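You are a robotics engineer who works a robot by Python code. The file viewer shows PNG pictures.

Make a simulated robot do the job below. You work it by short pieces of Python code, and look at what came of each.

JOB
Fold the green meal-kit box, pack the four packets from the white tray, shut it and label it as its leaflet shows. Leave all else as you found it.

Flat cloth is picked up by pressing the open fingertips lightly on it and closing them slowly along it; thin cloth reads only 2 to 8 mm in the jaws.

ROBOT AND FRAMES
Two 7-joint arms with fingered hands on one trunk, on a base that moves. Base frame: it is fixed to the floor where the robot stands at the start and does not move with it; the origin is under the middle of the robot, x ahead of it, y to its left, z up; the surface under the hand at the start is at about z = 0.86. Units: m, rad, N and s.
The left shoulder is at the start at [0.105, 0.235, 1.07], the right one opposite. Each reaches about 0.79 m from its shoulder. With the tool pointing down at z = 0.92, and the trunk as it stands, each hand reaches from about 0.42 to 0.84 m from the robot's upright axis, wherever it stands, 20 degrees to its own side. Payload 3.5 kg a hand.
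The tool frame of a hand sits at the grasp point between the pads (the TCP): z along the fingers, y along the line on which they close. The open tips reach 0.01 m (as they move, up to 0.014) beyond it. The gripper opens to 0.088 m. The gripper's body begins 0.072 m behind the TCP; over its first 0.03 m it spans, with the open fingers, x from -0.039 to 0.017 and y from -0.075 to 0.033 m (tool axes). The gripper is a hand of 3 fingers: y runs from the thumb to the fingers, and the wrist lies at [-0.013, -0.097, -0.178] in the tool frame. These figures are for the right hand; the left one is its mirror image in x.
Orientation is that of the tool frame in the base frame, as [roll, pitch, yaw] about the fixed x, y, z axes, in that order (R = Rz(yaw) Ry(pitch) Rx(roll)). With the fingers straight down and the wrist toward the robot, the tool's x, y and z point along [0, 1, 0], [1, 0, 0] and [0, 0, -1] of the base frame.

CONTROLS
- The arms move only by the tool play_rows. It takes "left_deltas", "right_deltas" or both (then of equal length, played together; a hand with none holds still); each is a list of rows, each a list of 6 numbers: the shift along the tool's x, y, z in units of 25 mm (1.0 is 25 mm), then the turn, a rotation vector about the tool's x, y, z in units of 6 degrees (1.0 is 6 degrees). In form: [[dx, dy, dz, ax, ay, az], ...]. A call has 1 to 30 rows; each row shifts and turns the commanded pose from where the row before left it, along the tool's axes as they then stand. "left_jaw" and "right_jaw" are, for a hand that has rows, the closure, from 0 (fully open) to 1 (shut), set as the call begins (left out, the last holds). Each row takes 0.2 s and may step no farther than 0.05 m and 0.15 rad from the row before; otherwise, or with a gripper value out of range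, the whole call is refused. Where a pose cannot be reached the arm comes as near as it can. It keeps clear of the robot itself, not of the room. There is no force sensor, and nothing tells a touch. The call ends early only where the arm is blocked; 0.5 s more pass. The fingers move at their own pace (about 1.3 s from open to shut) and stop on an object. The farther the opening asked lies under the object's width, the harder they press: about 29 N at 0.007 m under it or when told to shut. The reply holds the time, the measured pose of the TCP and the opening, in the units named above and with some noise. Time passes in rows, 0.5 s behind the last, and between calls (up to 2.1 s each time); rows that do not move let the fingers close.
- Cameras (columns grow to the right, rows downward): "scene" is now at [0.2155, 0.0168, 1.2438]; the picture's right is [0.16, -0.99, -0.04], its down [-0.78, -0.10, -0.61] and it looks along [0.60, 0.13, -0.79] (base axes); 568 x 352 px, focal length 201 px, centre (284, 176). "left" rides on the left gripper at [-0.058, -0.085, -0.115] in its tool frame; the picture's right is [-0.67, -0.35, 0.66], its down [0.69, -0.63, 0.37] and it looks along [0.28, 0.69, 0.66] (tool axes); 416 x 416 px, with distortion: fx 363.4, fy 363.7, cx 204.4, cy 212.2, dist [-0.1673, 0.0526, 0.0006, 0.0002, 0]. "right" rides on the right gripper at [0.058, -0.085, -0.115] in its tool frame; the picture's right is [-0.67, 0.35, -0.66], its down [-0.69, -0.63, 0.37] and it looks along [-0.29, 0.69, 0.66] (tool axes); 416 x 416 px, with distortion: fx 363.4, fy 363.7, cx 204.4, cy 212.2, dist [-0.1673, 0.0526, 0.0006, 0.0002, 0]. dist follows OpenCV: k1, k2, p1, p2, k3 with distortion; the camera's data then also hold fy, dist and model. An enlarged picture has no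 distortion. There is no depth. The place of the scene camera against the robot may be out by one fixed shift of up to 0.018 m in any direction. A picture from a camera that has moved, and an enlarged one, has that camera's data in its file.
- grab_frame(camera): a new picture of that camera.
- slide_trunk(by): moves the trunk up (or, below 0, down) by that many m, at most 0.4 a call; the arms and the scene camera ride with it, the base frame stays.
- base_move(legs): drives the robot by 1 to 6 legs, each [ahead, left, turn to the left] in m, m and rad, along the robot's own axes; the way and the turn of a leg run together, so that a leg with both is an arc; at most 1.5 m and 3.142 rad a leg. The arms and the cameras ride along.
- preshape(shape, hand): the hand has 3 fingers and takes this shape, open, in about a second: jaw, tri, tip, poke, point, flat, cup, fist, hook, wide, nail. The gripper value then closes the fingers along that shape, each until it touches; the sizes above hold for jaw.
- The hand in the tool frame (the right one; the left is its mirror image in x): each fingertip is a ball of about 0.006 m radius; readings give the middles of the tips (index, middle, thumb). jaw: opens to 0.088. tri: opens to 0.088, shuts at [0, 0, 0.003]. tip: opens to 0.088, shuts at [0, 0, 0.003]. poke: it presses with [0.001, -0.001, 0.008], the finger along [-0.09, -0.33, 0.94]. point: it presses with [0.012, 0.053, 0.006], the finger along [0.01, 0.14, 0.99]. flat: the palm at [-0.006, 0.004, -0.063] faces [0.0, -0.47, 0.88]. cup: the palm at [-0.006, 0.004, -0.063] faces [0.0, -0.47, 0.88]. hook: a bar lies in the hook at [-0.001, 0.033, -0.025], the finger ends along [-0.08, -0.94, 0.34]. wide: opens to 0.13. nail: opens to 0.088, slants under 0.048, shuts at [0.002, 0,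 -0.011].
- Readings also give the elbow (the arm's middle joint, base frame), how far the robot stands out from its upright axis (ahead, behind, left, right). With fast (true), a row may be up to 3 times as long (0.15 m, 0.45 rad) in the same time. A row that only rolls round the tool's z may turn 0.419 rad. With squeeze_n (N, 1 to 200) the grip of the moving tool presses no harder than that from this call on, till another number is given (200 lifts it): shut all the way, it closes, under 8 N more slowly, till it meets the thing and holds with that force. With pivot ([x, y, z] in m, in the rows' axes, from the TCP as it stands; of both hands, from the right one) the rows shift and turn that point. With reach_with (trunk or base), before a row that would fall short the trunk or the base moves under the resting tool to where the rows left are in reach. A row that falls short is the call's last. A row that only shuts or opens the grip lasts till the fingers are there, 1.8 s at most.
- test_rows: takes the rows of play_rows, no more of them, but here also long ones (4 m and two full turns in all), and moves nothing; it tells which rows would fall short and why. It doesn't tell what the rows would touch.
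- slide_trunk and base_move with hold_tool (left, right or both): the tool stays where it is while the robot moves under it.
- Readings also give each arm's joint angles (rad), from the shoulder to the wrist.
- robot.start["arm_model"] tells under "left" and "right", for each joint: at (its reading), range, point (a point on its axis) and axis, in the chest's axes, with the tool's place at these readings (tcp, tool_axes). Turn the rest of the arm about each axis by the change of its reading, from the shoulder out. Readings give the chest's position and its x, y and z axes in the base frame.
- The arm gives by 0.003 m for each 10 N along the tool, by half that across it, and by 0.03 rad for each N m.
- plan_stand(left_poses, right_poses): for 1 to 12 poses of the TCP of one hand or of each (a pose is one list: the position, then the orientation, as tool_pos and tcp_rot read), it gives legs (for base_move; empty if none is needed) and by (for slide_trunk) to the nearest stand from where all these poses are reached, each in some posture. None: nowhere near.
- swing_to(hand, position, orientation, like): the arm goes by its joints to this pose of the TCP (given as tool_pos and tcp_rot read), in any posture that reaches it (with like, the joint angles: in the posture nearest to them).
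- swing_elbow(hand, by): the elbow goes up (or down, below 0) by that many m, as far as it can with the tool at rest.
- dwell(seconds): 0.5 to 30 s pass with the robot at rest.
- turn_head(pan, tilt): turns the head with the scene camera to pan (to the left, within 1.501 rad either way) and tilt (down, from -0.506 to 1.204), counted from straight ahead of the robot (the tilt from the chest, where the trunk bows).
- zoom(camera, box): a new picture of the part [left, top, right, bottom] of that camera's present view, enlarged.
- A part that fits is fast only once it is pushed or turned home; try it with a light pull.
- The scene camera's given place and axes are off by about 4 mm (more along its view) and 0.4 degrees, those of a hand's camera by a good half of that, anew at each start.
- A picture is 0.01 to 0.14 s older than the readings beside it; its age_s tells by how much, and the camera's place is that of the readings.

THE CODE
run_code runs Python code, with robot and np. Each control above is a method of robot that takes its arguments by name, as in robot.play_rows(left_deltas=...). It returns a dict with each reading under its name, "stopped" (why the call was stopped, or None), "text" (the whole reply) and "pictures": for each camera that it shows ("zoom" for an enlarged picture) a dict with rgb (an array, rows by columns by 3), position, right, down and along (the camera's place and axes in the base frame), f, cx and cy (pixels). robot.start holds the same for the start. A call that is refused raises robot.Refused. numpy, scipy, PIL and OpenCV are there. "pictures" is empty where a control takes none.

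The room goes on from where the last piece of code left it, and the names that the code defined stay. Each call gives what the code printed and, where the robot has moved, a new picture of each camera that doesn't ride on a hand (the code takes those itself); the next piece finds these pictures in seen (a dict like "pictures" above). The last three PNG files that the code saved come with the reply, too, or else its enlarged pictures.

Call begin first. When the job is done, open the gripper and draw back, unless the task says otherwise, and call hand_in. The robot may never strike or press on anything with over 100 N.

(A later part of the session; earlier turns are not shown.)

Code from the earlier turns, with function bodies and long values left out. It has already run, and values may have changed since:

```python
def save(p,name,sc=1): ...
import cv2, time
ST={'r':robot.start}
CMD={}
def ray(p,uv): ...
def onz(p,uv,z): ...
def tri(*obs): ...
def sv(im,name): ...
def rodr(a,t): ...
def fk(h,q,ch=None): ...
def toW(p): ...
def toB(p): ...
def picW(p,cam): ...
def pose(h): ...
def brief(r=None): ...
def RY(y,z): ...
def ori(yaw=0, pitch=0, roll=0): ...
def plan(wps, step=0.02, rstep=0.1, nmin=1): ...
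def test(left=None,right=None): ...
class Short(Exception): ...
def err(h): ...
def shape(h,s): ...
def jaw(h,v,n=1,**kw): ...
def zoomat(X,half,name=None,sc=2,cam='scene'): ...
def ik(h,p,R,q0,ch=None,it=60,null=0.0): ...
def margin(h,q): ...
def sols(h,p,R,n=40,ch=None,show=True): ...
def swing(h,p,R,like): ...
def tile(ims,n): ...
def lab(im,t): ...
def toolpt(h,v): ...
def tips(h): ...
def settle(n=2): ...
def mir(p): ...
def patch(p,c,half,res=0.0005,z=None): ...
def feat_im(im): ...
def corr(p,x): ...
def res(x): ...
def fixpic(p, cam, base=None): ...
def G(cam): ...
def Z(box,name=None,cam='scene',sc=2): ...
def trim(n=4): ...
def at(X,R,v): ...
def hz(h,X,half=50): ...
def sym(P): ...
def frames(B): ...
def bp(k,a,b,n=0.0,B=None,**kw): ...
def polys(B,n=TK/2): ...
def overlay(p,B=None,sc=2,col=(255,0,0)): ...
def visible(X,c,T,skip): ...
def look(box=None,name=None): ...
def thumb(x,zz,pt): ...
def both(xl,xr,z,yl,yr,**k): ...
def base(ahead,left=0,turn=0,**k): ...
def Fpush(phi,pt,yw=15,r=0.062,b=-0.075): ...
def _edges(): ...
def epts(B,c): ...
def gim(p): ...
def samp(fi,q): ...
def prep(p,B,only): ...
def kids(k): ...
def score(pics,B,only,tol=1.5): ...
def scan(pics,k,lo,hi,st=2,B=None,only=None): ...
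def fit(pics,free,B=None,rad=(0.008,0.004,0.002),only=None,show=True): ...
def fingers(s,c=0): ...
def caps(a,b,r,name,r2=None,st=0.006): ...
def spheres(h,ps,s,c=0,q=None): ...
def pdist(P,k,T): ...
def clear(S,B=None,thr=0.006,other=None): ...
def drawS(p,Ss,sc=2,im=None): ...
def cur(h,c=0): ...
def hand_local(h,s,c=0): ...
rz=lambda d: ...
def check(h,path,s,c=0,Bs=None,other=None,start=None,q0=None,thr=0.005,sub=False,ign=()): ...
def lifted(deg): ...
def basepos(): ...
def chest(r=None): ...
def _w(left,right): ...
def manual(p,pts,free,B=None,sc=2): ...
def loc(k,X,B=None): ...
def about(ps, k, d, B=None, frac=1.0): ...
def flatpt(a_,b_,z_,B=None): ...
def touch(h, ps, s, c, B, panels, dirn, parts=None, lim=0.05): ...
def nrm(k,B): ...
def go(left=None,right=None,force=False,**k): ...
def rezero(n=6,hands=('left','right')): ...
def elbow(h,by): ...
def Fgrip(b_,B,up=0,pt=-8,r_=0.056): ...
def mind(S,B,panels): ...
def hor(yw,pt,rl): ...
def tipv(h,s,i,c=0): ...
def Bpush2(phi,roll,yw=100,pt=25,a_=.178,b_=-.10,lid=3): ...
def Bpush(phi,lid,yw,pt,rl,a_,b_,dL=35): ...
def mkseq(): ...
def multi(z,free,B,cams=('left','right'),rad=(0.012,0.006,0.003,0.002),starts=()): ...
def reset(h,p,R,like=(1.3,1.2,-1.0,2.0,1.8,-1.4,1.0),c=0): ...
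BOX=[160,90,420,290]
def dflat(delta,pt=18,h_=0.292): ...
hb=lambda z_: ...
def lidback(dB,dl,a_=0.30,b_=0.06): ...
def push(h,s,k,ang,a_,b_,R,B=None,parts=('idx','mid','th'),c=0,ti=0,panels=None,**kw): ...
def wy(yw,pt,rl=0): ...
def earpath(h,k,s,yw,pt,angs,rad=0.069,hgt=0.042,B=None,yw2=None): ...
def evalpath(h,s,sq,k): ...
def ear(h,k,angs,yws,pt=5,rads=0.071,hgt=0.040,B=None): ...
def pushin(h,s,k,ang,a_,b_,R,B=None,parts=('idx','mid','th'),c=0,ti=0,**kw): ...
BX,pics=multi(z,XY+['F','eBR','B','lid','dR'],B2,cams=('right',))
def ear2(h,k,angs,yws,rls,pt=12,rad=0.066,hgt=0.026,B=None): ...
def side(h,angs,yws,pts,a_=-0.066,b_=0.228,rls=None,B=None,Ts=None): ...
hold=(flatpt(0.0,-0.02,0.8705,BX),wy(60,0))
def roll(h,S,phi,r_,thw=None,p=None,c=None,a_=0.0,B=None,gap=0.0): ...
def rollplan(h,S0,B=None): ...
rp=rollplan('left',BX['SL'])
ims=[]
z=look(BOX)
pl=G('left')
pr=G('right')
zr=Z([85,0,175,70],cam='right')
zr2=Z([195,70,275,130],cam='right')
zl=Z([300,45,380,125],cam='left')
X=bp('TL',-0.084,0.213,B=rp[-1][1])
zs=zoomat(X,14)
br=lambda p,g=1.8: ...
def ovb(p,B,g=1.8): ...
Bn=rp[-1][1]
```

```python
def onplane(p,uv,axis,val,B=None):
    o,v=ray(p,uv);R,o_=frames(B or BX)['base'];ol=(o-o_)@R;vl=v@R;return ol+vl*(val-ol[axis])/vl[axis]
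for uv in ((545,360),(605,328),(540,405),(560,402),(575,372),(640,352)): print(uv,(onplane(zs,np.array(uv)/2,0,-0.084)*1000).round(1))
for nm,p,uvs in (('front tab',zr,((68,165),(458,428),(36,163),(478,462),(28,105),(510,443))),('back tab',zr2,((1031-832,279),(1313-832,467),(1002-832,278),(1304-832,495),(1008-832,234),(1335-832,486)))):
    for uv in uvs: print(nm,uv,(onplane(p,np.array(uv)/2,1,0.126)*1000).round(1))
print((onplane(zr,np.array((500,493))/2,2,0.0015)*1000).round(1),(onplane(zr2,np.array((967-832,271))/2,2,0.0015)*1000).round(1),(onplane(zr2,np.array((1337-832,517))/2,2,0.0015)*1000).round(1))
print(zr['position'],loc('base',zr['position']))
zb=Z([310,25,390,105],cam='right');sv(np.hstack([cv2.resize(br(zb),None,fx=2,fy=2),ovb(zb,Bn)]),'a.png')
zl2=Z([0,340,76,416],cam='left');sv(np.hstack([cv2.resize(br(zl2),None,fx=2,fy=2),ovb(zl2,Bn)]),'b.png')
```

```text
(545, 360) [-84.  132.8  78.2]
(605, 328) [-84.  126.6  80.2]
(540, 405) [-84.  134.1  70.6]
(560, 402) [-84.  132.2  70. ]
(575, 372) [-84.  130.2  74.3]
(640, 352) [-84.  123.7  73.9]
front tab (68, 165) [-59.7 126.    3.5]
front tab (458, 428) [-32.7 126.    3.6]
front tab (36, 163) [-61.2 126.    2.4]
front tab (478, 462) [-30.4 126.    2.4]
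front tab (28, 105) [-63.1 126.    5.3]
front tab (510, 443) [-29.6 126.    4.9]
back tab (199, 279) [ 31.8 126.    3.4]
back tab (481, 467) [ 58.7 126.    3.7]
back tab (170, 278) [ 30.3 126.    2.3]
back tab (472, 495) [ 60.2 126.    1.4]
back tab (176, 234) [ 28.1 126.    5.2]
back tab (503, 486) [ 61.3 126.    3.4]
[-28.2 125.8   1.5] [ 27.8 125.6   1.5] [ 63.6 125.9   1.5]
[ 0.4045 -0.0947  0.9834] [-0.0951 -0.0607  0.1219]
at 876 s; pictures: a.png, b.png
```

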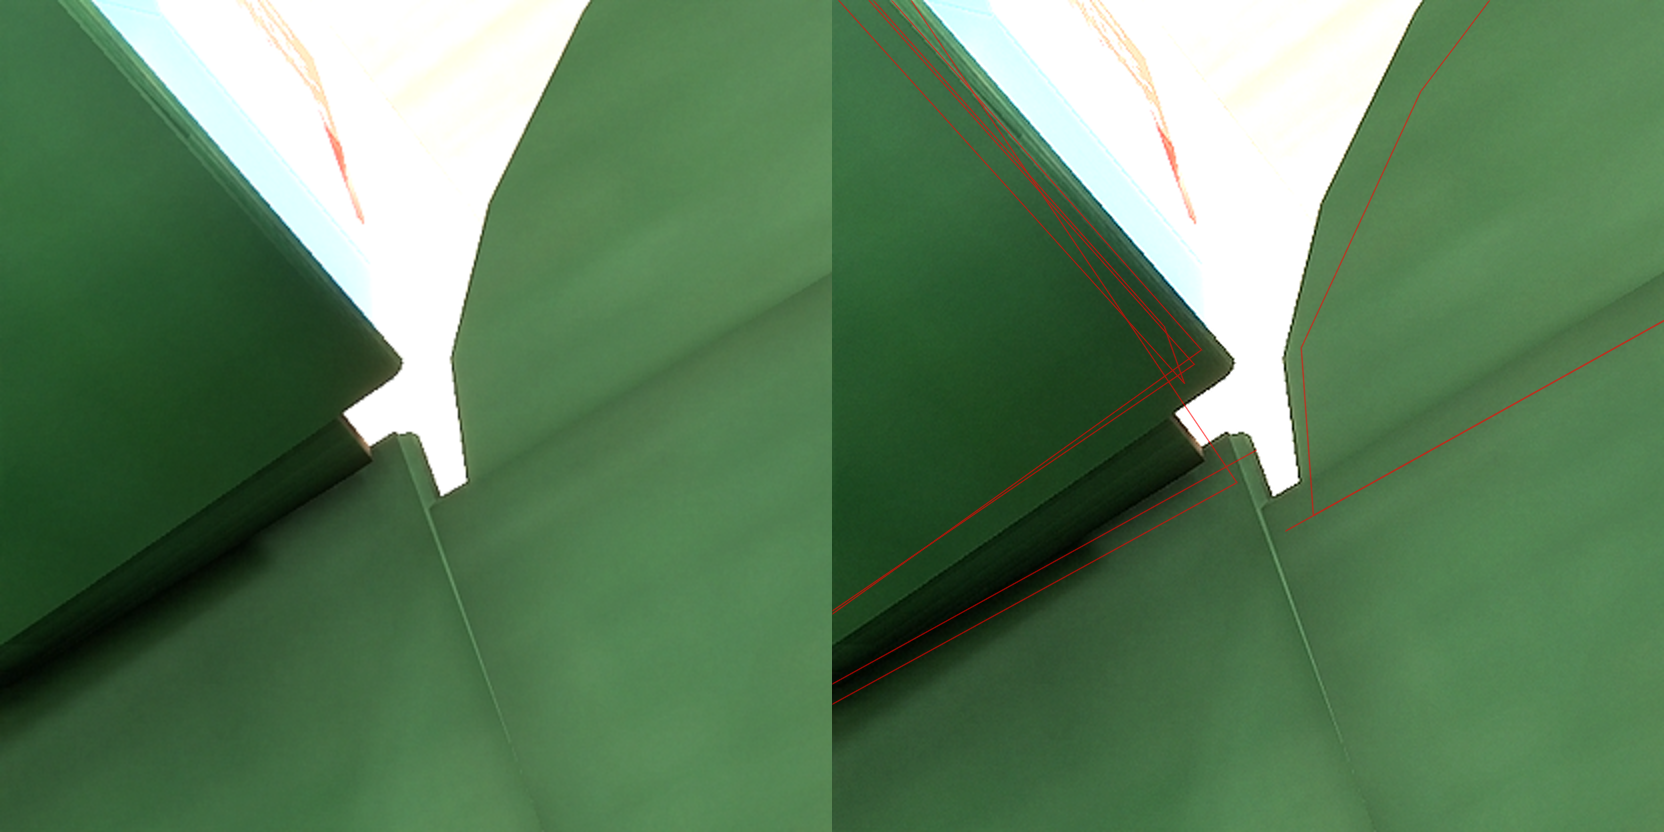

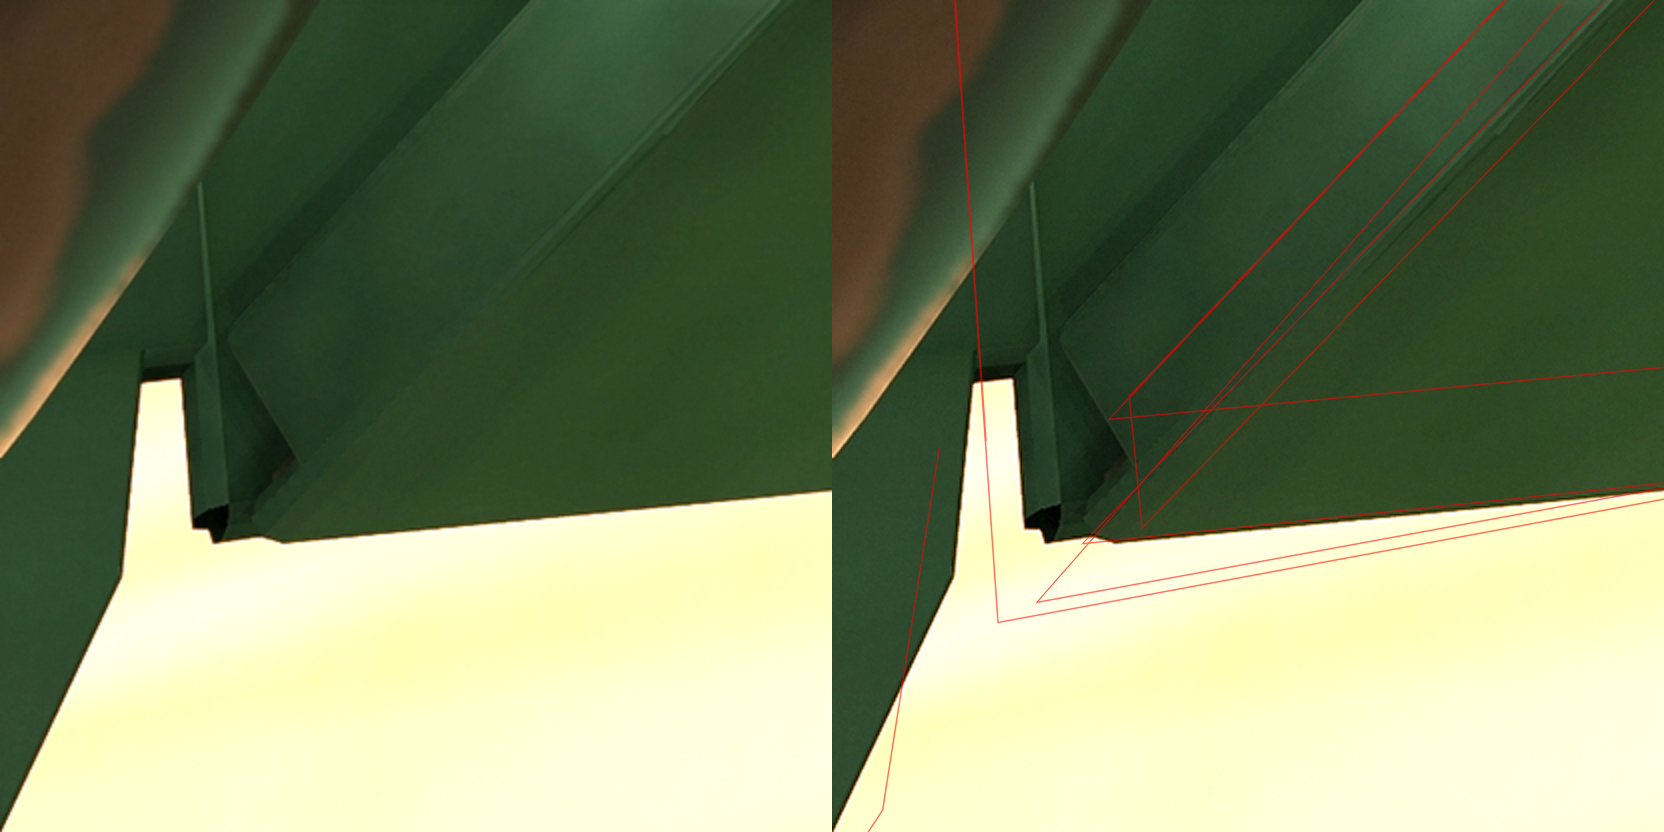

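```python
def tabview(cam='right',box=(85,0,175,70)): 
    p=Z(list(box),cam=cam);return p
ims=[];p0_=CMD['left']
for dz in (0.003,0.006,0.009):
    go(left=(p0_[0]-[0,0,dz],p0_[1]),step=0.002,nmin=3);print(ST['r']['left_fingertips'])
    ims.append(br(tabview()))
X=bp('TL',-0.084,0.213,B=rp[-1][1]);zs=zoomat(X,14)
sv(cv2.resize(np.hstack(ims),None,fx=1.4,fy=1.4),'a.png');sv(ovb(zs,Bn,1.3),'c.png')
```

```text
left [0.4213 0.1195 0.897 ] err mm [-1.4  3.5  2.9] deg [ 0.2 -0.2  0.2] w 0.0143 q [ 0.96  0.83 -0.93  1.73  1.66 -1.29  0.1 ]
[[-0.0048, 0.011, 0.0013], [0.0081, 0.011, -0.0011], [0.0, -0.005, -0.0007]]
left [0.4222 0.1191 0.8957] err mm [-0.5  3.   4.6] deg [ 0.  -0.3  0.3] w 0.0143 q [ 0.95  0.83 -0.93  1.73  1.66 -1.29  0.1 ]
[[-0.0048, 0.011, 0.0013], [0.0081, 0.011, -0.0011], [0.0, -0.005, -0.0007]]
left [0.4221 0.1186 0.8955] err mm [-0.5  2.6  7.4] deg [ 0.1 -0.4  0.2] w 0.0139 q [ 0.95  0.83 -0.93  1.73  1.66 -1.29  0.1 ]
[[-0.0046, 0.0103, 0.0009], [0.0088, 0.0116, 0.0006], [0.0002, -0.0045, 0.001]]
at 881 s; pictures: scene, a.png, c.png
```

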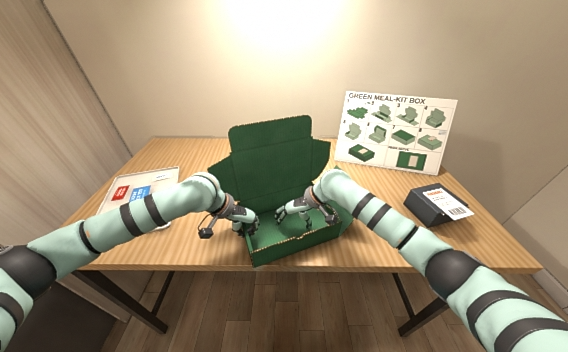

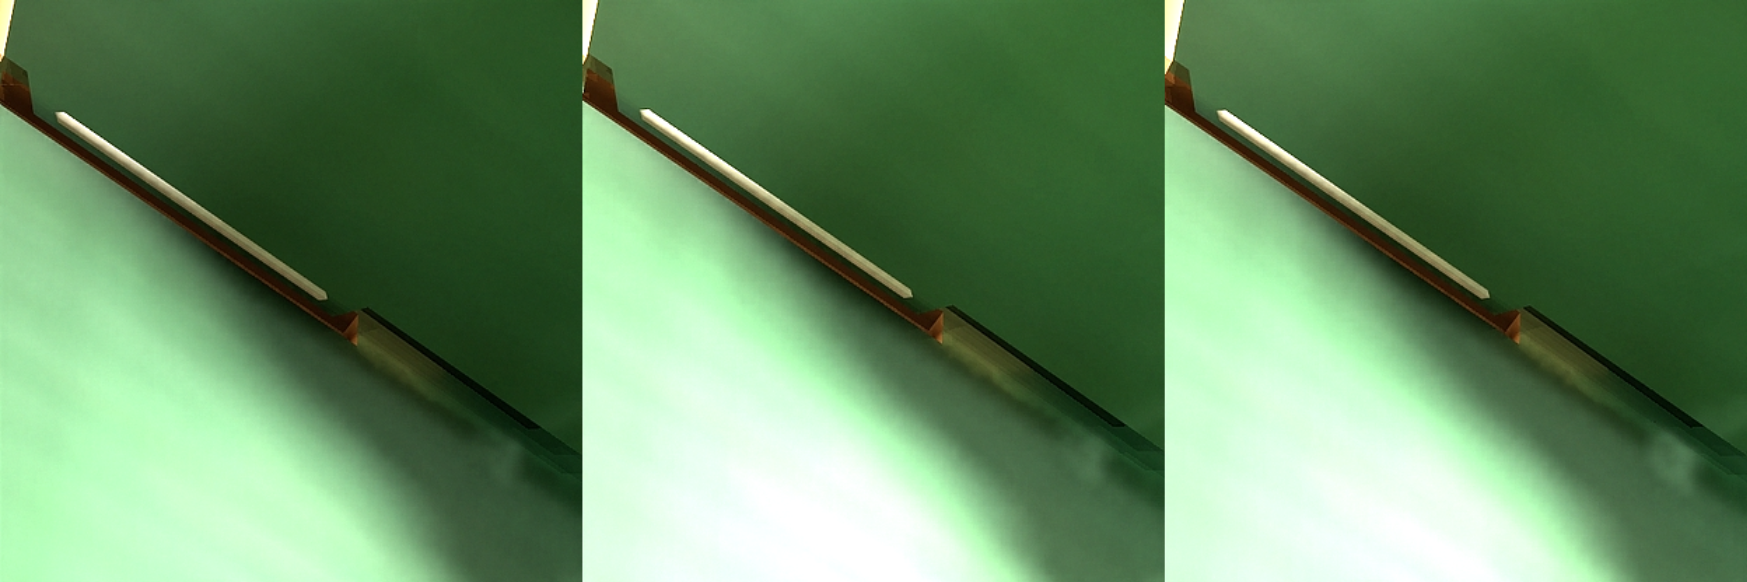

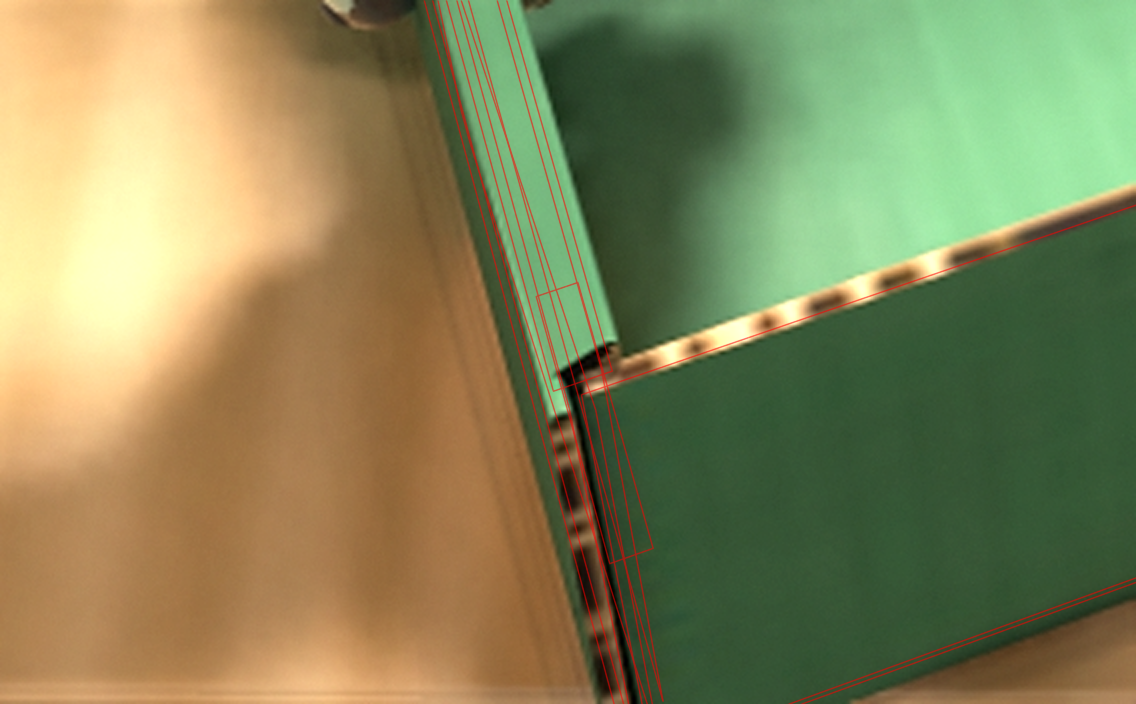

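```python
ims=[]
go(left=(p0_[0]-[0,0,0.006],p0_[1]),step=0.002,nmin=3)
for f in (14,8,5):
    go(left=(None,None),left_jaw=1.0,squeeze_n=f,nmin=5);print(f,ST['r']['left_fingertips']);ims.append(br(tabview()))
sv(cv2.resize(np.hstack(ims),None,fx=1.4,fy=1.4),'a.png')
BL=dict(rp[-1][1],TL=75,IL=105,B=84.5,lid=-1)
othL=cur('left',0.9)
for s,yw,pt in (('poke',60,20),('poke',80,20),('point',70,0),('point',90,0)):
    R=wy(yw,pt);ps=at(flatpt(-0.058,0.1275,0.8615+0.081+0.006,BX),R,tipv('right',s,0,0))
    pth=[(hold[0]+[0,0,0.13],hold[1]),(ps[0]+[0,0,0.03],R),ps]
    print(s,yw,pt);check('right',pth,s,0,BL,other=othL,thr=0.012);print(test(right=pth)[:150])
```

```text
left [0.4222 0.1189 0.8959] err mm [-0.4  2.9  4.8] deg [ 0.1 -0.3  0.1] w 0.0144 q [ 0.95  0.83 -0.93  1.73  1.66 -1.29  0.1 ]
left [0.4226 0.1189 0.8953] err mm [-0.   2.9  4.2] deg [ 0.1 -0.4  0.2] w 0.0168 q [ 0.95  0.83 -0.93  1.73  1.66 -1.29  0.1 ]
14 [[-0.0047, 0.011, 0.0012], [0.0088, 0.0136, 0.0], [-0.0013, -0.0058, 0.0014]]
left [0.4227 0.1186 0.8936] err mm [0.1 2.6 2.5] deg [ 0.1 -0.1  0.1] w 0.0172 q [ 0.95  0.83 -0.93  1.73  1.66 -1.29  0.1 ]
8 [[-0.0048, 0.0139, 0.0013], [0.0096, 0.0166, 0.0034], [-0.0006, -0.0075, 0.0012]]
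left [0.4237 0.1177 0.8947] err mm [1.1 1.6 3.6] deg [ 0.1 -0.1  0.1] w 0.0164 q [ 0.95  0.83 -0.93  1.73  1.66 -1.29  0.1 ]
5 [[-0.0045, 0.0153, 0.0022], [0.0092, 0.0159, 0.0032], [-0.0005, -0.0076, 0.0015]]
poke 60 20
r 0 ok m 0.94 q4 1.40 {}
r 1 ok m 0.72 q4 1.79 {}
r 2 ok m 0.76 q4 1.75 {'idx3:eFL': 9, 'idx3:SL': 5, 'idx3:TL': 2, 'idx3:IL': 3, 'mid1:other': 10, 'mid2:other': 10}
every row is in reach
right fingertips at the last pose, as now bent (base frame): [[0.531, 0.213, 0.966], [0.545, 0.209, 0.965], [0.496, 0.131, 0.934
poke 80 20
r 0 ok m 0.94 q4 1.40 {}
r 1 ok m 0.72 q4 1.54 {}
r 2 ok m 0.70 q4 1.50 {'idx3:eFL': 9, 'idx3:SL': 5, 'idx3:TL': 2, 'idx3:IL': 3}
every row is in reach
right fingertips at the last pose, as now bent (base frame): [[0.516, 0.217, 0.966], [0.53, 0.217, 0.965], [0.51, 0.127, 0.934]]
point 70 0
r 0 ok m 0.94 q4 1.40 {}
r 1 ok m 0.85 q4 1.66 {}
r 2 ok m 0.85 q4 1.64 {'idx3:eFL': 9, 'idx3:SL': 5, 'idx3:TL': 2, 'idx3:IL': 3}
every row is in reach
right fingertips at the last pose, as now bent (base frame): [[0.52, 0.165, 0.946], [0.533, 0.162, 0.944], [0.497, 0.072, 0.946]
point 90 0
r 0 ok m 0.94 q4 1.40 {}
r 1 ok m 0.77 q4 1.38 {}
r 2 ok m 0.74 q4 1.35 {'idx3:eFL': 9, 'idx3:SL': 5, 'idx3:TL': 2, 'idx3:IL': 3, 'mid1:other': 8, 'mid2:other': 9}
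every row is in reach
right fingertips at the last pose, as now bent (base frame): [[0.522, 0.167, 0.946], [0.536, 0.169, 0.944], [0.532, 0.072, 0.946
at 890 s; pictures: scene, a.png
```

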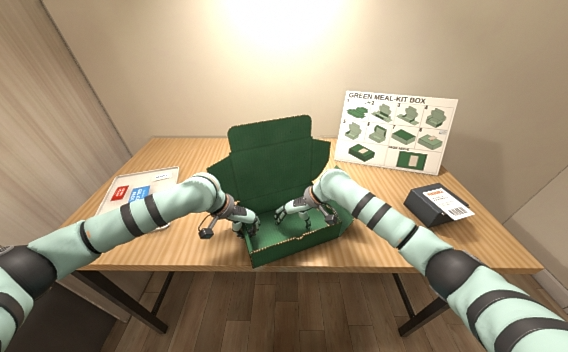

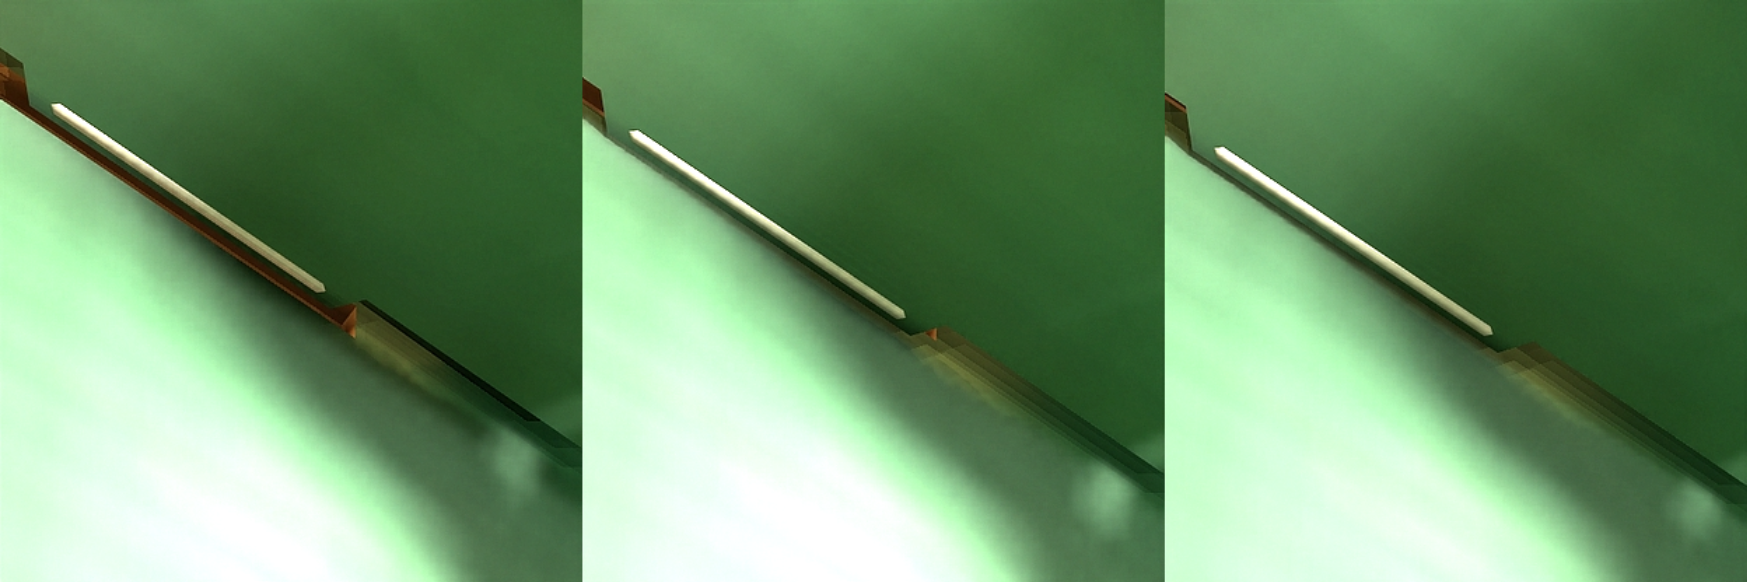

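```python
go(left=(p0_[0]-[0,0,0.003]+wy(0,0).apply([0.002,0,0]),p0_[1]),left_jaw=1.0,squeeze_n=16,nmin=5)
sv(cv2.resize(br(tabview()),None,fx=1.4,fy=1.4),'b.png')
go(right=(hold[0]+[0,0,0.012],hold[1]),step=0.005)
go(right=(hold[0]+[-0.02,0,0.13],hold[1]))
shape('right','poke')
R=wy(76,18);pk=at(flatpt(-0.058,0.1272,0.8615+0.081+0.006,BX),R,tipv('right','poke',0,0))
check('right',[(pk[0]+[0,0,0.03],R),pk],'poke',0,BL,other=cur('left',0.9),thr=0.012,sub=True)
go(right=[(pk[0]+[0,0,0.03],R),(pk[0]+[0,0,0.006],R)],step=0.012)
print(loc('base',tips('right')[0]))
pl=G('left');pr=G('right');sv(np.hstack([overlay(pl,BL),overlay(pr,BL)]),'a.png')
```

```text
left [0.4206 0.1203 0.8938] err mm [-1.3  2.4 -0.3] deg [ 0.1 -0.1  0.1] w 0.0128 q [ 0.95  0.84 -0.93  1.74  1.66 -1.29  0.1 ]
right [ 0.4794 -0.0237  0.8824] err mm [ 2.3 -1.  -0.1] deg [ 0.2  0.  -0. ] w 0.0855 q [ 0.96  0.45 -0.72  1.3   1.7  -1.42 -0.31]
right [ 0.4564 -0.0221  1.0024] err mm [-0.7  0.6  1.9] deg [ 0.3  0.  -0. ] w 0.0824 q [ 1.12  0.58 -0.7   1.55  1.88 -1.59  0.02]
right poke [[0.0025, 0.0036, 0.0045], [-0.0067, -0.0031, -0.0373], [0.0101, 0.0016, -0.0327]] 0.0001
r 0 ok m 0.74 q4 1.61 {}
r 1 ok m 0.72 q4 1.58 {'idx3:eFL': 9, 'idx3:SL': 6, 'idx3:TL': 2, 'idx3:IL': 3}
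right [0.3715 0.0944 0.9556] err mm [-1.6  1.6 -1.6] deg [ 0.2  0.1 -0. ] w 0.0001 q [ 0.9   0.32 -0.68  1.6   1.8  -1.39 -0.32]
[-0.0596  0.1282  0.093 ]
at 902 s; pictures: scene, b.png, a.png
```

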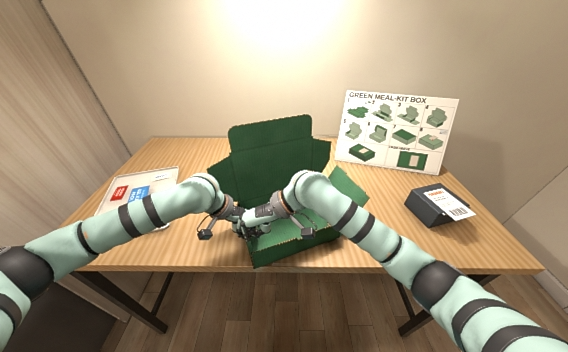

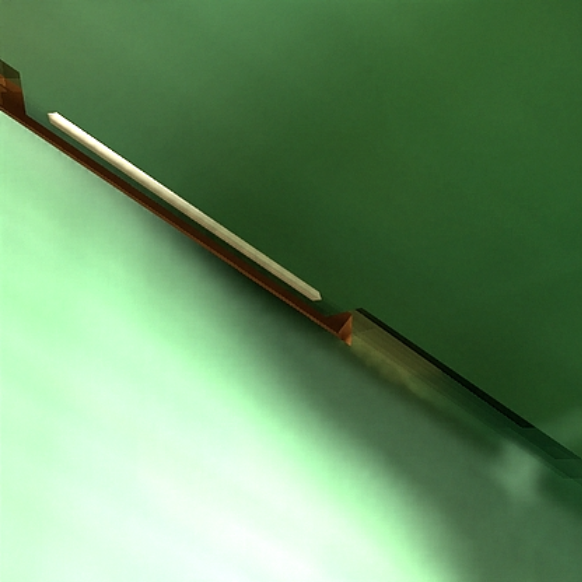

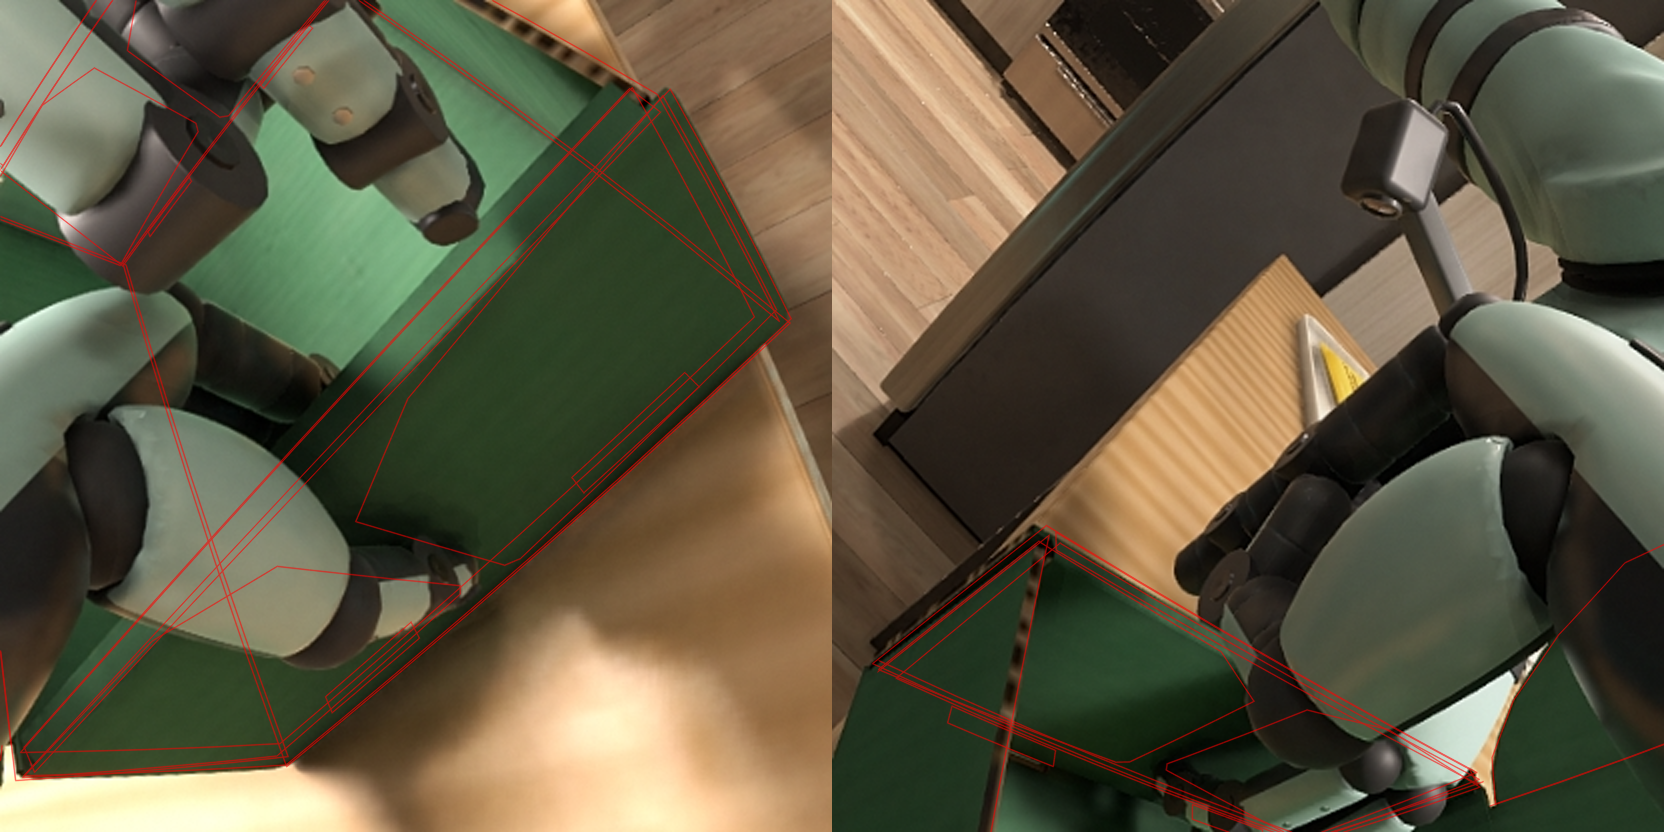

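```python
ims=[];ims2=[]
Xt=flatpt(-0.040,0.127,0.865,BX);Xr=flatpt(-0.083,0.129,0.94,BX)
for dz in (0.002,-0.003,-0.006,-0.009):
    go(right=(pk[0]+[0,0,dz]+wy(0,0).apply([-0.001,0,0]),R),step=0.003,nmin=3);print(loc('base',tips('right')[0]),ST['r']['right_fingertips'][0])
    ims.append(br(zoomat(Xt,30,cam='right')));ims2.append(br(zoomat(Xr,35,cam='left'),1.5))
sv(np.vstack([np.hstack(ims),np.hstack(ims2)]),'a.png')
```

```text
right [0.3751 0.0912 0.9523] err mm [ 1.6 -0.6 -0.9] deg [ 0.2  0.1 -0. ] w 0.0001 q [ 0.89  0.32 -0.68  1.59  1.81 -1.39 -0.33]
[-0.0574  0.1239  0.0897] [0.0022, -0.0002, 0.0011]
right [0.3733 0.093  0.9465] err mm [-0.2  1.2 -1.7] deg [ 0.2  0.1 -0. ] w 0.0001 q [ 0.88  0.32 -0.68  1.59  1.8  -1.38 -0.34]
[-0.0584  0.1262  0.0839] [0.0022, -0.0002, 0.0011]
right [0.3723 0.0928 0.9458] err mm [-1.1  1.   0.6] deg [ 0.2  0.1 -0. ] w 0.0001 q [ 0.88  0.32 -0.69  1.59  1.8  -1.38 -0.34]
[-0.0588  0.1275  0.0803] [0.0019, 0.0001, 0.0042]
right [0.3728 0.0935 0.9458] err mm [-0.6  1.6  3.6] deg [ 0.4 -0.1  0. ] w 0.0001 q [ 0.87  0.32 -0.69  1.58  1.8  -1.38 -0.35]
[-0.0576  0.1281  0.0823] [0.0015, 0.0009, 0.0024]
at 906 s; pictures: scene, a.png
```

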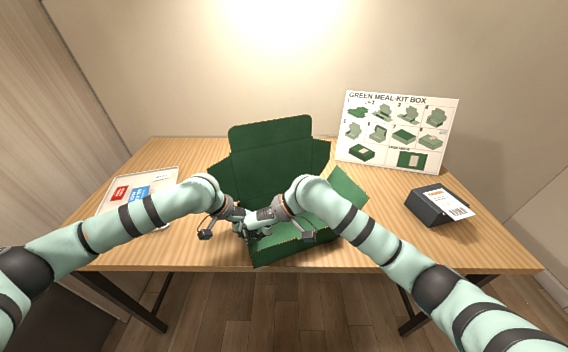

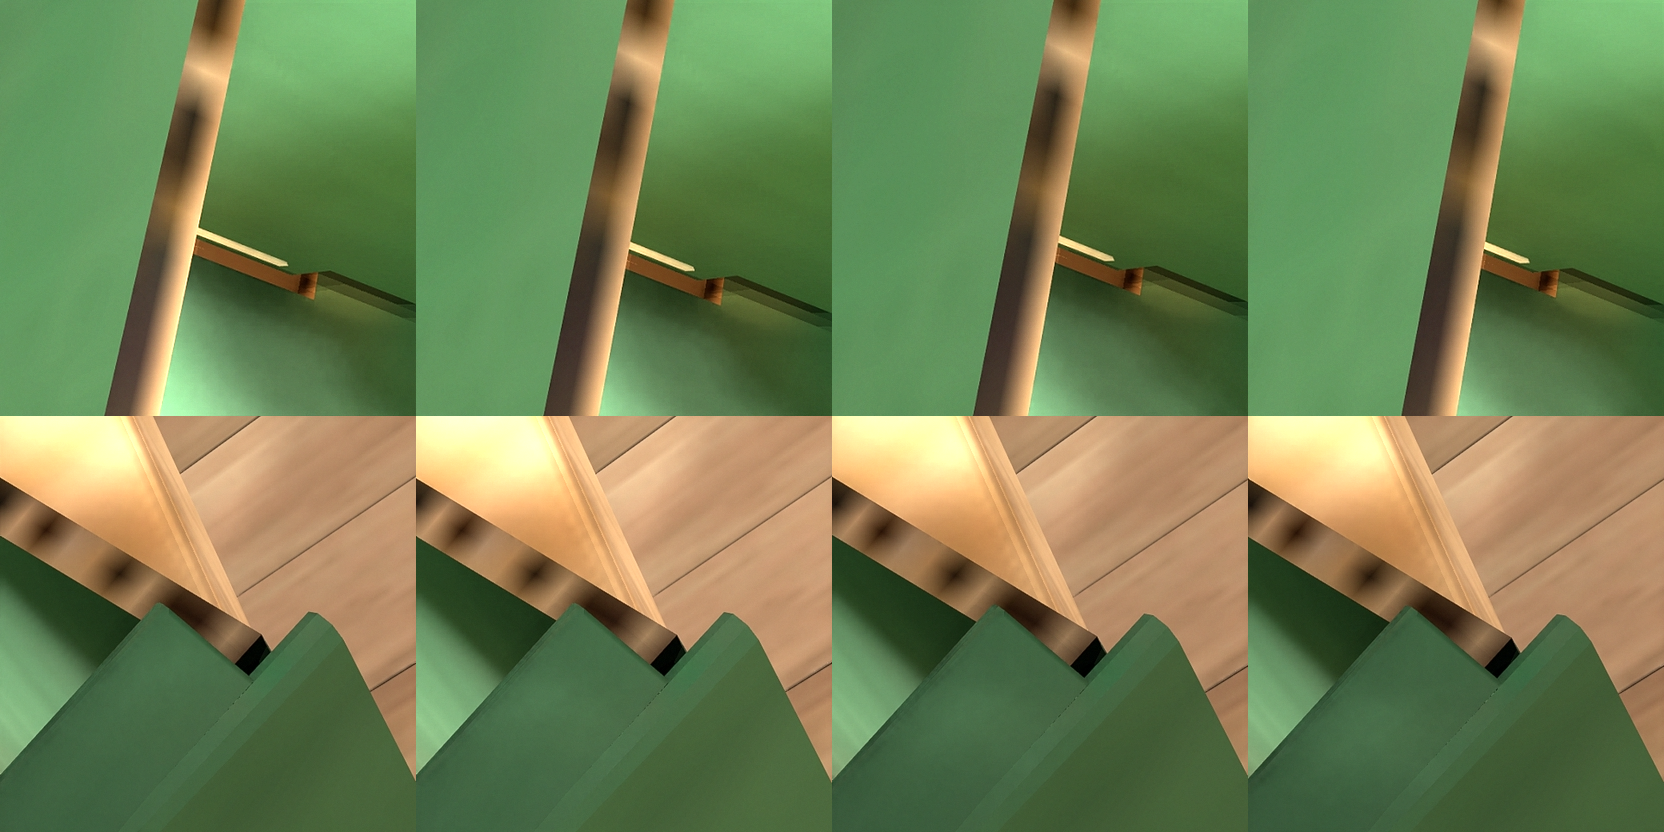

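```python
Xt=flatpt(-0.032,0.127,0.864,BX)
zt=zoomat(Xt,14,cam='right')
def crop(p,c,hw,sc):
    im=br(p)[int(c[1]-hw):int(c[1]+hw),int(c[0]-hw):int(c[0]+hw)];return cv2.resize(im,None,fx=sc,fy=sc,interpolation=cv2.INTER_CUBIC)
sv(cv2.resize(br(zt),None,fx=2,fy=2),'a.png');sv(crop(zr,(240,228),50,8),'b.png')
```

```text
at 906 s; pictures: a.png, b.png
```

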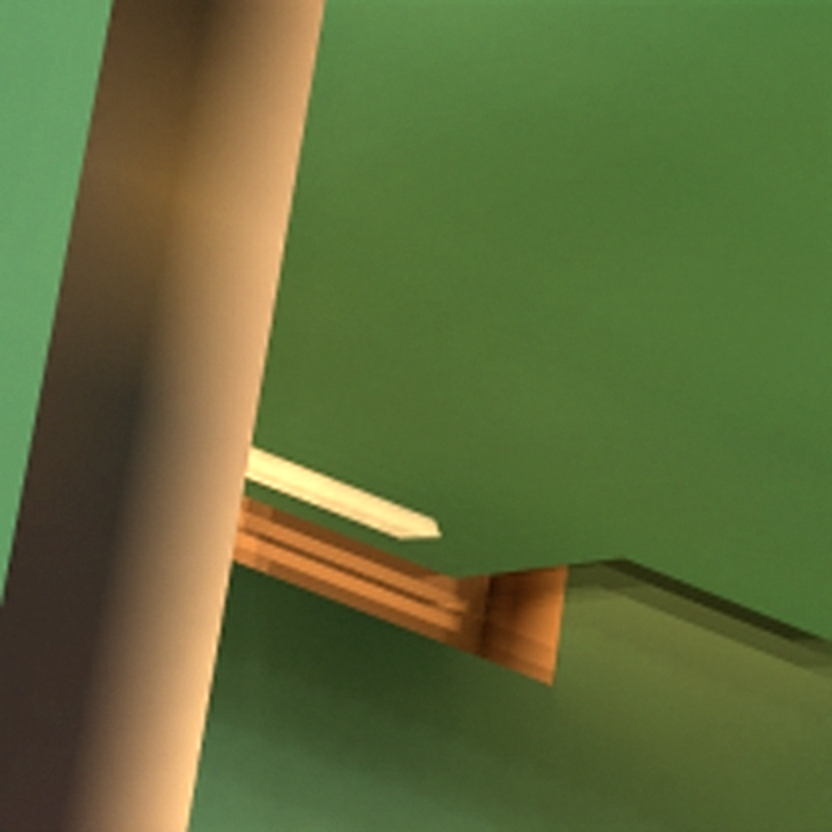

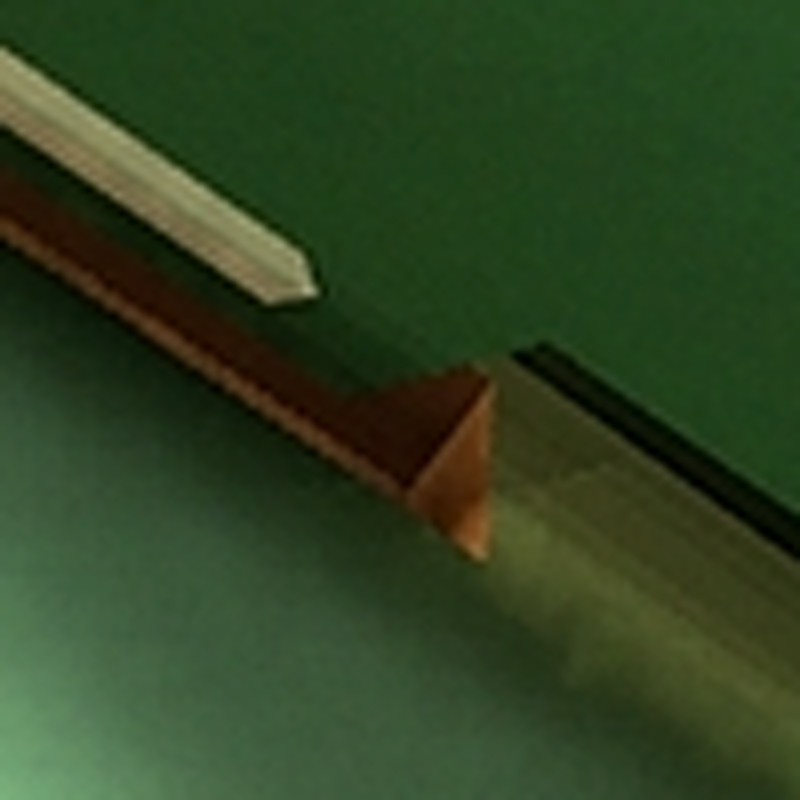

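```python
v1=lambda u:np.array([190,178])+np.array(u)/8; v2=lambda u:np.array(u)/2
ref=flatpt(-0.028,0.125,0.863,BX)
def shifted(p,uv,X):
    o,v=ray(p,uv);d=(X-o)-v*((X-o)@v);return dict(p,position=np.array(p['position'])+d)
q1=shifted(zr,v1((487,560)),ref);q2=shifted(zt,v2((553,684)),ref)
for nm,a,b in (('bead',(320,292),(440,535)),('tabcorner',(350,400),(455,577)),('Icorner',(545,343),(622,558))):
    X,e=tri((q1,v1(a)),(q2,v2(b)));print(nm,(loc('base',X)*1000).round(1),e)
print('outer corner',(onplane(q1,v1((495,380)),2,0.0015)*1000).round(1),'wall bottom',(onplane(q2,v2((480,655)),0,-0.028)*1000).round(1),(onplane(q2,v2((490,578)),0,-0.028)*1000).round(1))
print(loc('base',q1['position']),loc('base',q2['position']))
```

```text
bead [-32.4 126.1   3.2] [0.0001, 0.0001]
tabcorner [-30.9 126.2   1.8] [0.0, 0.0]
Icorner [-29.  126.1   4.8] [0.0, 0.0]
outer corner [-28.1 129.6   1.5] wall bottom [-28.  126.6  -1.3] [-28.  128.2  -1.4]
[-0.0949 -0.0609  0.1216] [-0.1422  0.0312  0.1673]
at 906 s; pictures: none, as the robot has not moved
```

```python
ims=[];ims2=[];pL=CMD['left']
for dz,dl in ((-0.009,0.004),(-0.012,0.005),(-0.015,0.006)):
    go(right=(pk[0]+[0,0,dz]+wy(0,0).apply([-0.001,0,0]),R),left=(pL[0]-[0,0,dl],pL[1]),step=0.003,nmin=3);print(loc('base',tips('right')[0]),ST['r']['right_fingertips'][0])
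    ims.append(br(zoomat(Xt,18,cam='right')));ims2.append(br(zoomat(Xr,35,cam='left'),1.5))
sv(np.vstack([np.hstack(ims),np.hstack(ims2)]),'a.png');save(G('left'),'b.png',2)
```

```text
left [0.4206 0.118  0.8926] err mm [-1.3  0.1  2.5] deg [ 0.  -0.2  0.2] w 0.012 q [ 0.95  0.83 -0.93  1.74  1.65 -1.28  0.1 ]
right [0.3724 0.0934 0.9459] err mm [-1.   1.6  3.7] deg [ 0.5 -0.2 -0. ] w 0.0001 q [ 0.87  0.32 -0.69  1.58  1.8  -1.38 -0.35]
[-0.0591  0.129   0.0828] [0.0027, 0.0015, 0.0022]
left [0.4208 0.118  0.8924] err mm [-1.1  0.1  3.3] deg [-0.  -0.3  0.1] w 0.0112 q [ 0.95  0.83 -0.93  1.73  1.65 -1.28  0.09]
right [0.3722 0.0938 0.9453] err mm [-1.2  2.   6.1] deg [ 0.6 -0.2 -0.1] w 0.0001 q [ 0.87  0.31 -0.69  1.58  1.8  -1.37 -0.36]
[-0.0591  0.1294  0.0822] [0.0027, 0.0015, 0.0022]
left [0.4207 0.1179 0.8921] err mm [-1.2  0.   4. ] deg [-0.  -0.3  0.1] w 0.0113 q [ 0.94  0.83 -0.93  1.73  1.65 -1.28  0.09]
right [0.3708 0.0933 0.9426] err mm [-2.7  1.5  6.4] deg [ 0.7 -0.  -0.1] w 0.0001 q [ 0.87  0.31 -0.68  1.57  1.8  -1.37 -0.36]
[-0.0602  0.1301  0.079 ] [0.0024, 0.002, 0.0029]
at 909 s; pictures: scene, a.png, b.png
```

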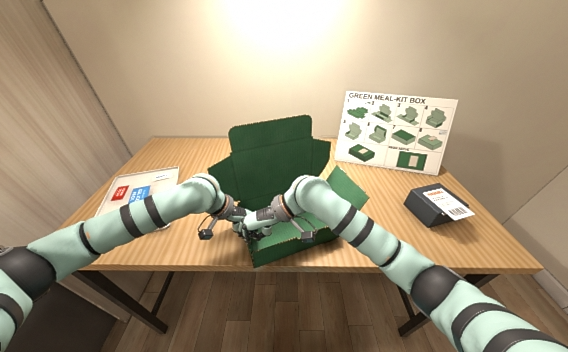

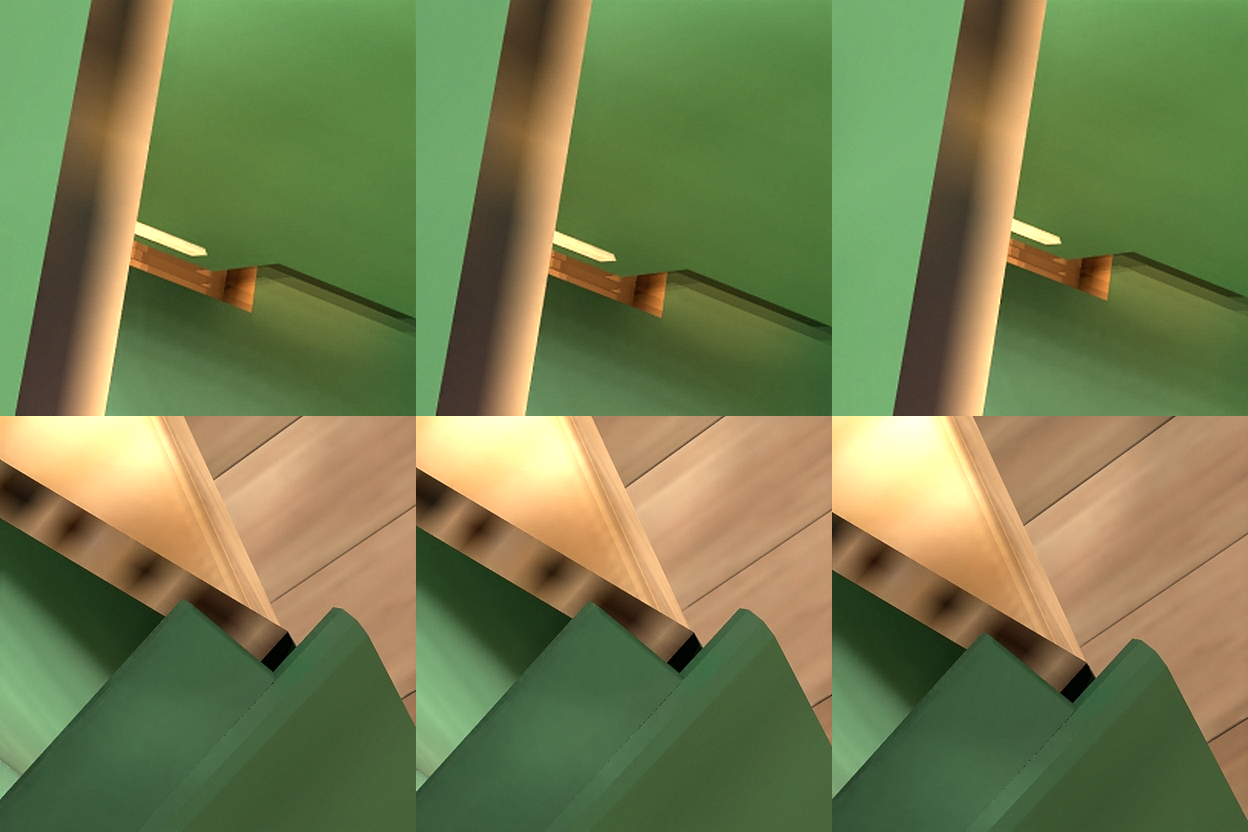

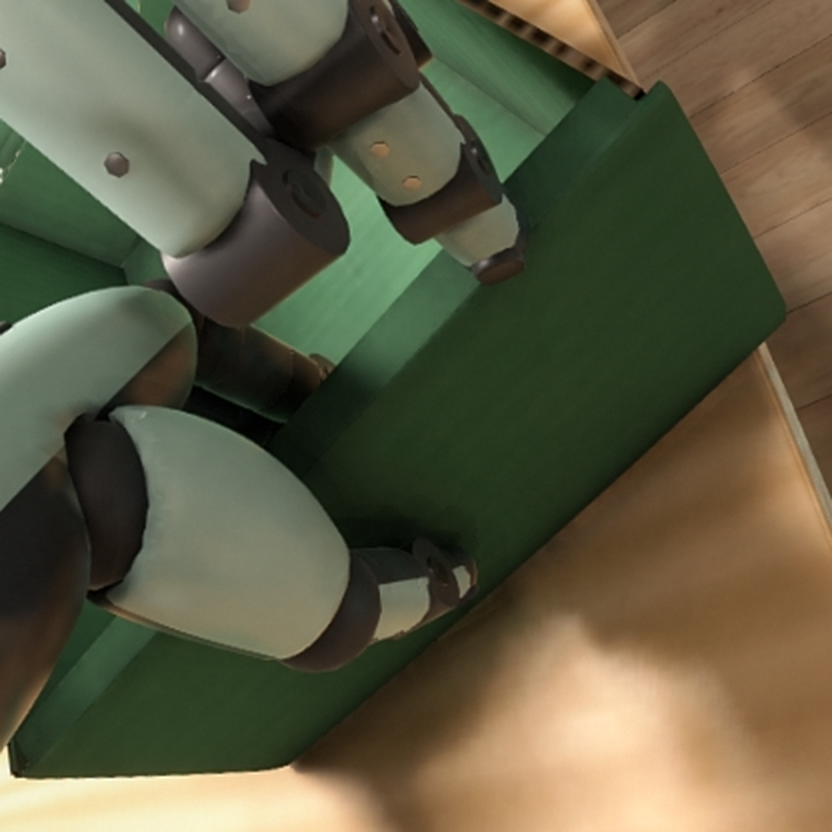

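```python
inw=wy(0,0).apply([-1,0,0])   # unit vector toward -b
go(right=(pk[0]+[0,0,0.002]+inw*0.001,R),left=(pL[0]-[0,0,0.003],pL[1]),step=0.004,nmin=3)
go(right=(pk[0]+[0,0,0.002]+inw*0.0055,R),step=0.003,nmin=2)
ims=[br(zoomat(Xt,14,cam='right'))];ims2=[]
Xf=flatpt(-0.058,0.127,0.943,BX)
ims2.append(br(zoomat(Xf,55,cam='left'),1.5))
for dz,dl in ((-0.006,0.004),(-0.010,0.005),(-0.014,0.005)):
    go(right=(pk[0]+[0,0,dz]+inw*0.0055,R),left=(pL[0]-[0,0,dl],pL[1]),step=0.003,nmin=3);print(loc('base',tips('right')[0]),ST['r']['right_fingertips'][0])
    ims.append(br(zoomat(Xt,14,cam='right')));ims2.append(br(zoomat(Xf,55,cam='left'),1.5))
sv(np.vstack([np.hstack(ims),np.hstack(ims2)]),'a.png')
```

```text
left [0.425  0.1178 0.8926] err mm [ 3.  -0.1  1.5] deg [ 0.1 -0.1  0.1] w 0.0113 q [ 0.95  0.83 -0.93  1.73  1.66 -1.28  0.1 ]
right [0.373  0.091  0.9534] err mm [-0.5 -0.8  0.2] deg [ 0.2 -0.3 -0. ] w 0.0001 q [ 0.89  0.33 -0.69  1.59  1.81 -1.38 -0.33]
right [0.3747 0.0883 0.9546] err mm [-0.4  0.6  1.4] deg [ 0.2 -0.3 -0. ] w 0.0001 q [ 0.89  0.33 -0.68  1.6   1.82 -1.38 -0.33]
left [0.4245 0.1178 0.8922] err mm [ 2.6 -0.1  2.1] deg [ 0.  -0.2  0.2] w 0.0121 q [ 0.95  0.83 -0.93  1.73  1.65 -1.28  0.1 ]
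right [0.376  0.0875 0.9473] err mm [ 0.9 -0.1  2.1] deg [ 0.4 -0.1 -0.1] w 0.0001 q [ 0.88  0.33 -0.68  1.58  1.81 -1.38 -0.35]
[-0.057   0.1208  0.0836] [0.0015, 0.0002, 0.0024]
left [0.4241 0.1186 0.8919] err mm [2.2 0.7 2.8] deg [ 0.  -0.2  0.2] w 0.0121 q [ 0.94  0.83 -0.93  1.73  1.65 -1.28  0.09]
right [0.3757 0.0878 0.9471] err mm [0.7 0.1 5.9] deg [ 0.6 -0.3 -0.1] w 0.0001 q [ 0.88  0.33 -0.68  1.58  1.81 -1.37 -0.36]
[-0.0583  0.1225  0.0834] [0.003, 0.0012, 0.0027]
left [0.424  0.1187 0.8919] err mm [2.  0.8 2.8] deg [ 0.1 -0.3  0.1] w 0.0121 q [ 0.94  0.83 -0.93  1.73  1.65 -1.28  0.09]
right [0.3748 0.0883 0.9479] err mm [-0.2  0.7 10.7] deg [ 0.8 -0.  -0. ] w 0.0001 q [ 0.88  0.32 -0.68  1.57  1.81 -1.37 -0.37]
[-0.0582  0.1212  0.0841] [0.0017, -0.0006, 0.0022]
at 914 s; pictures: scene, a.png
```

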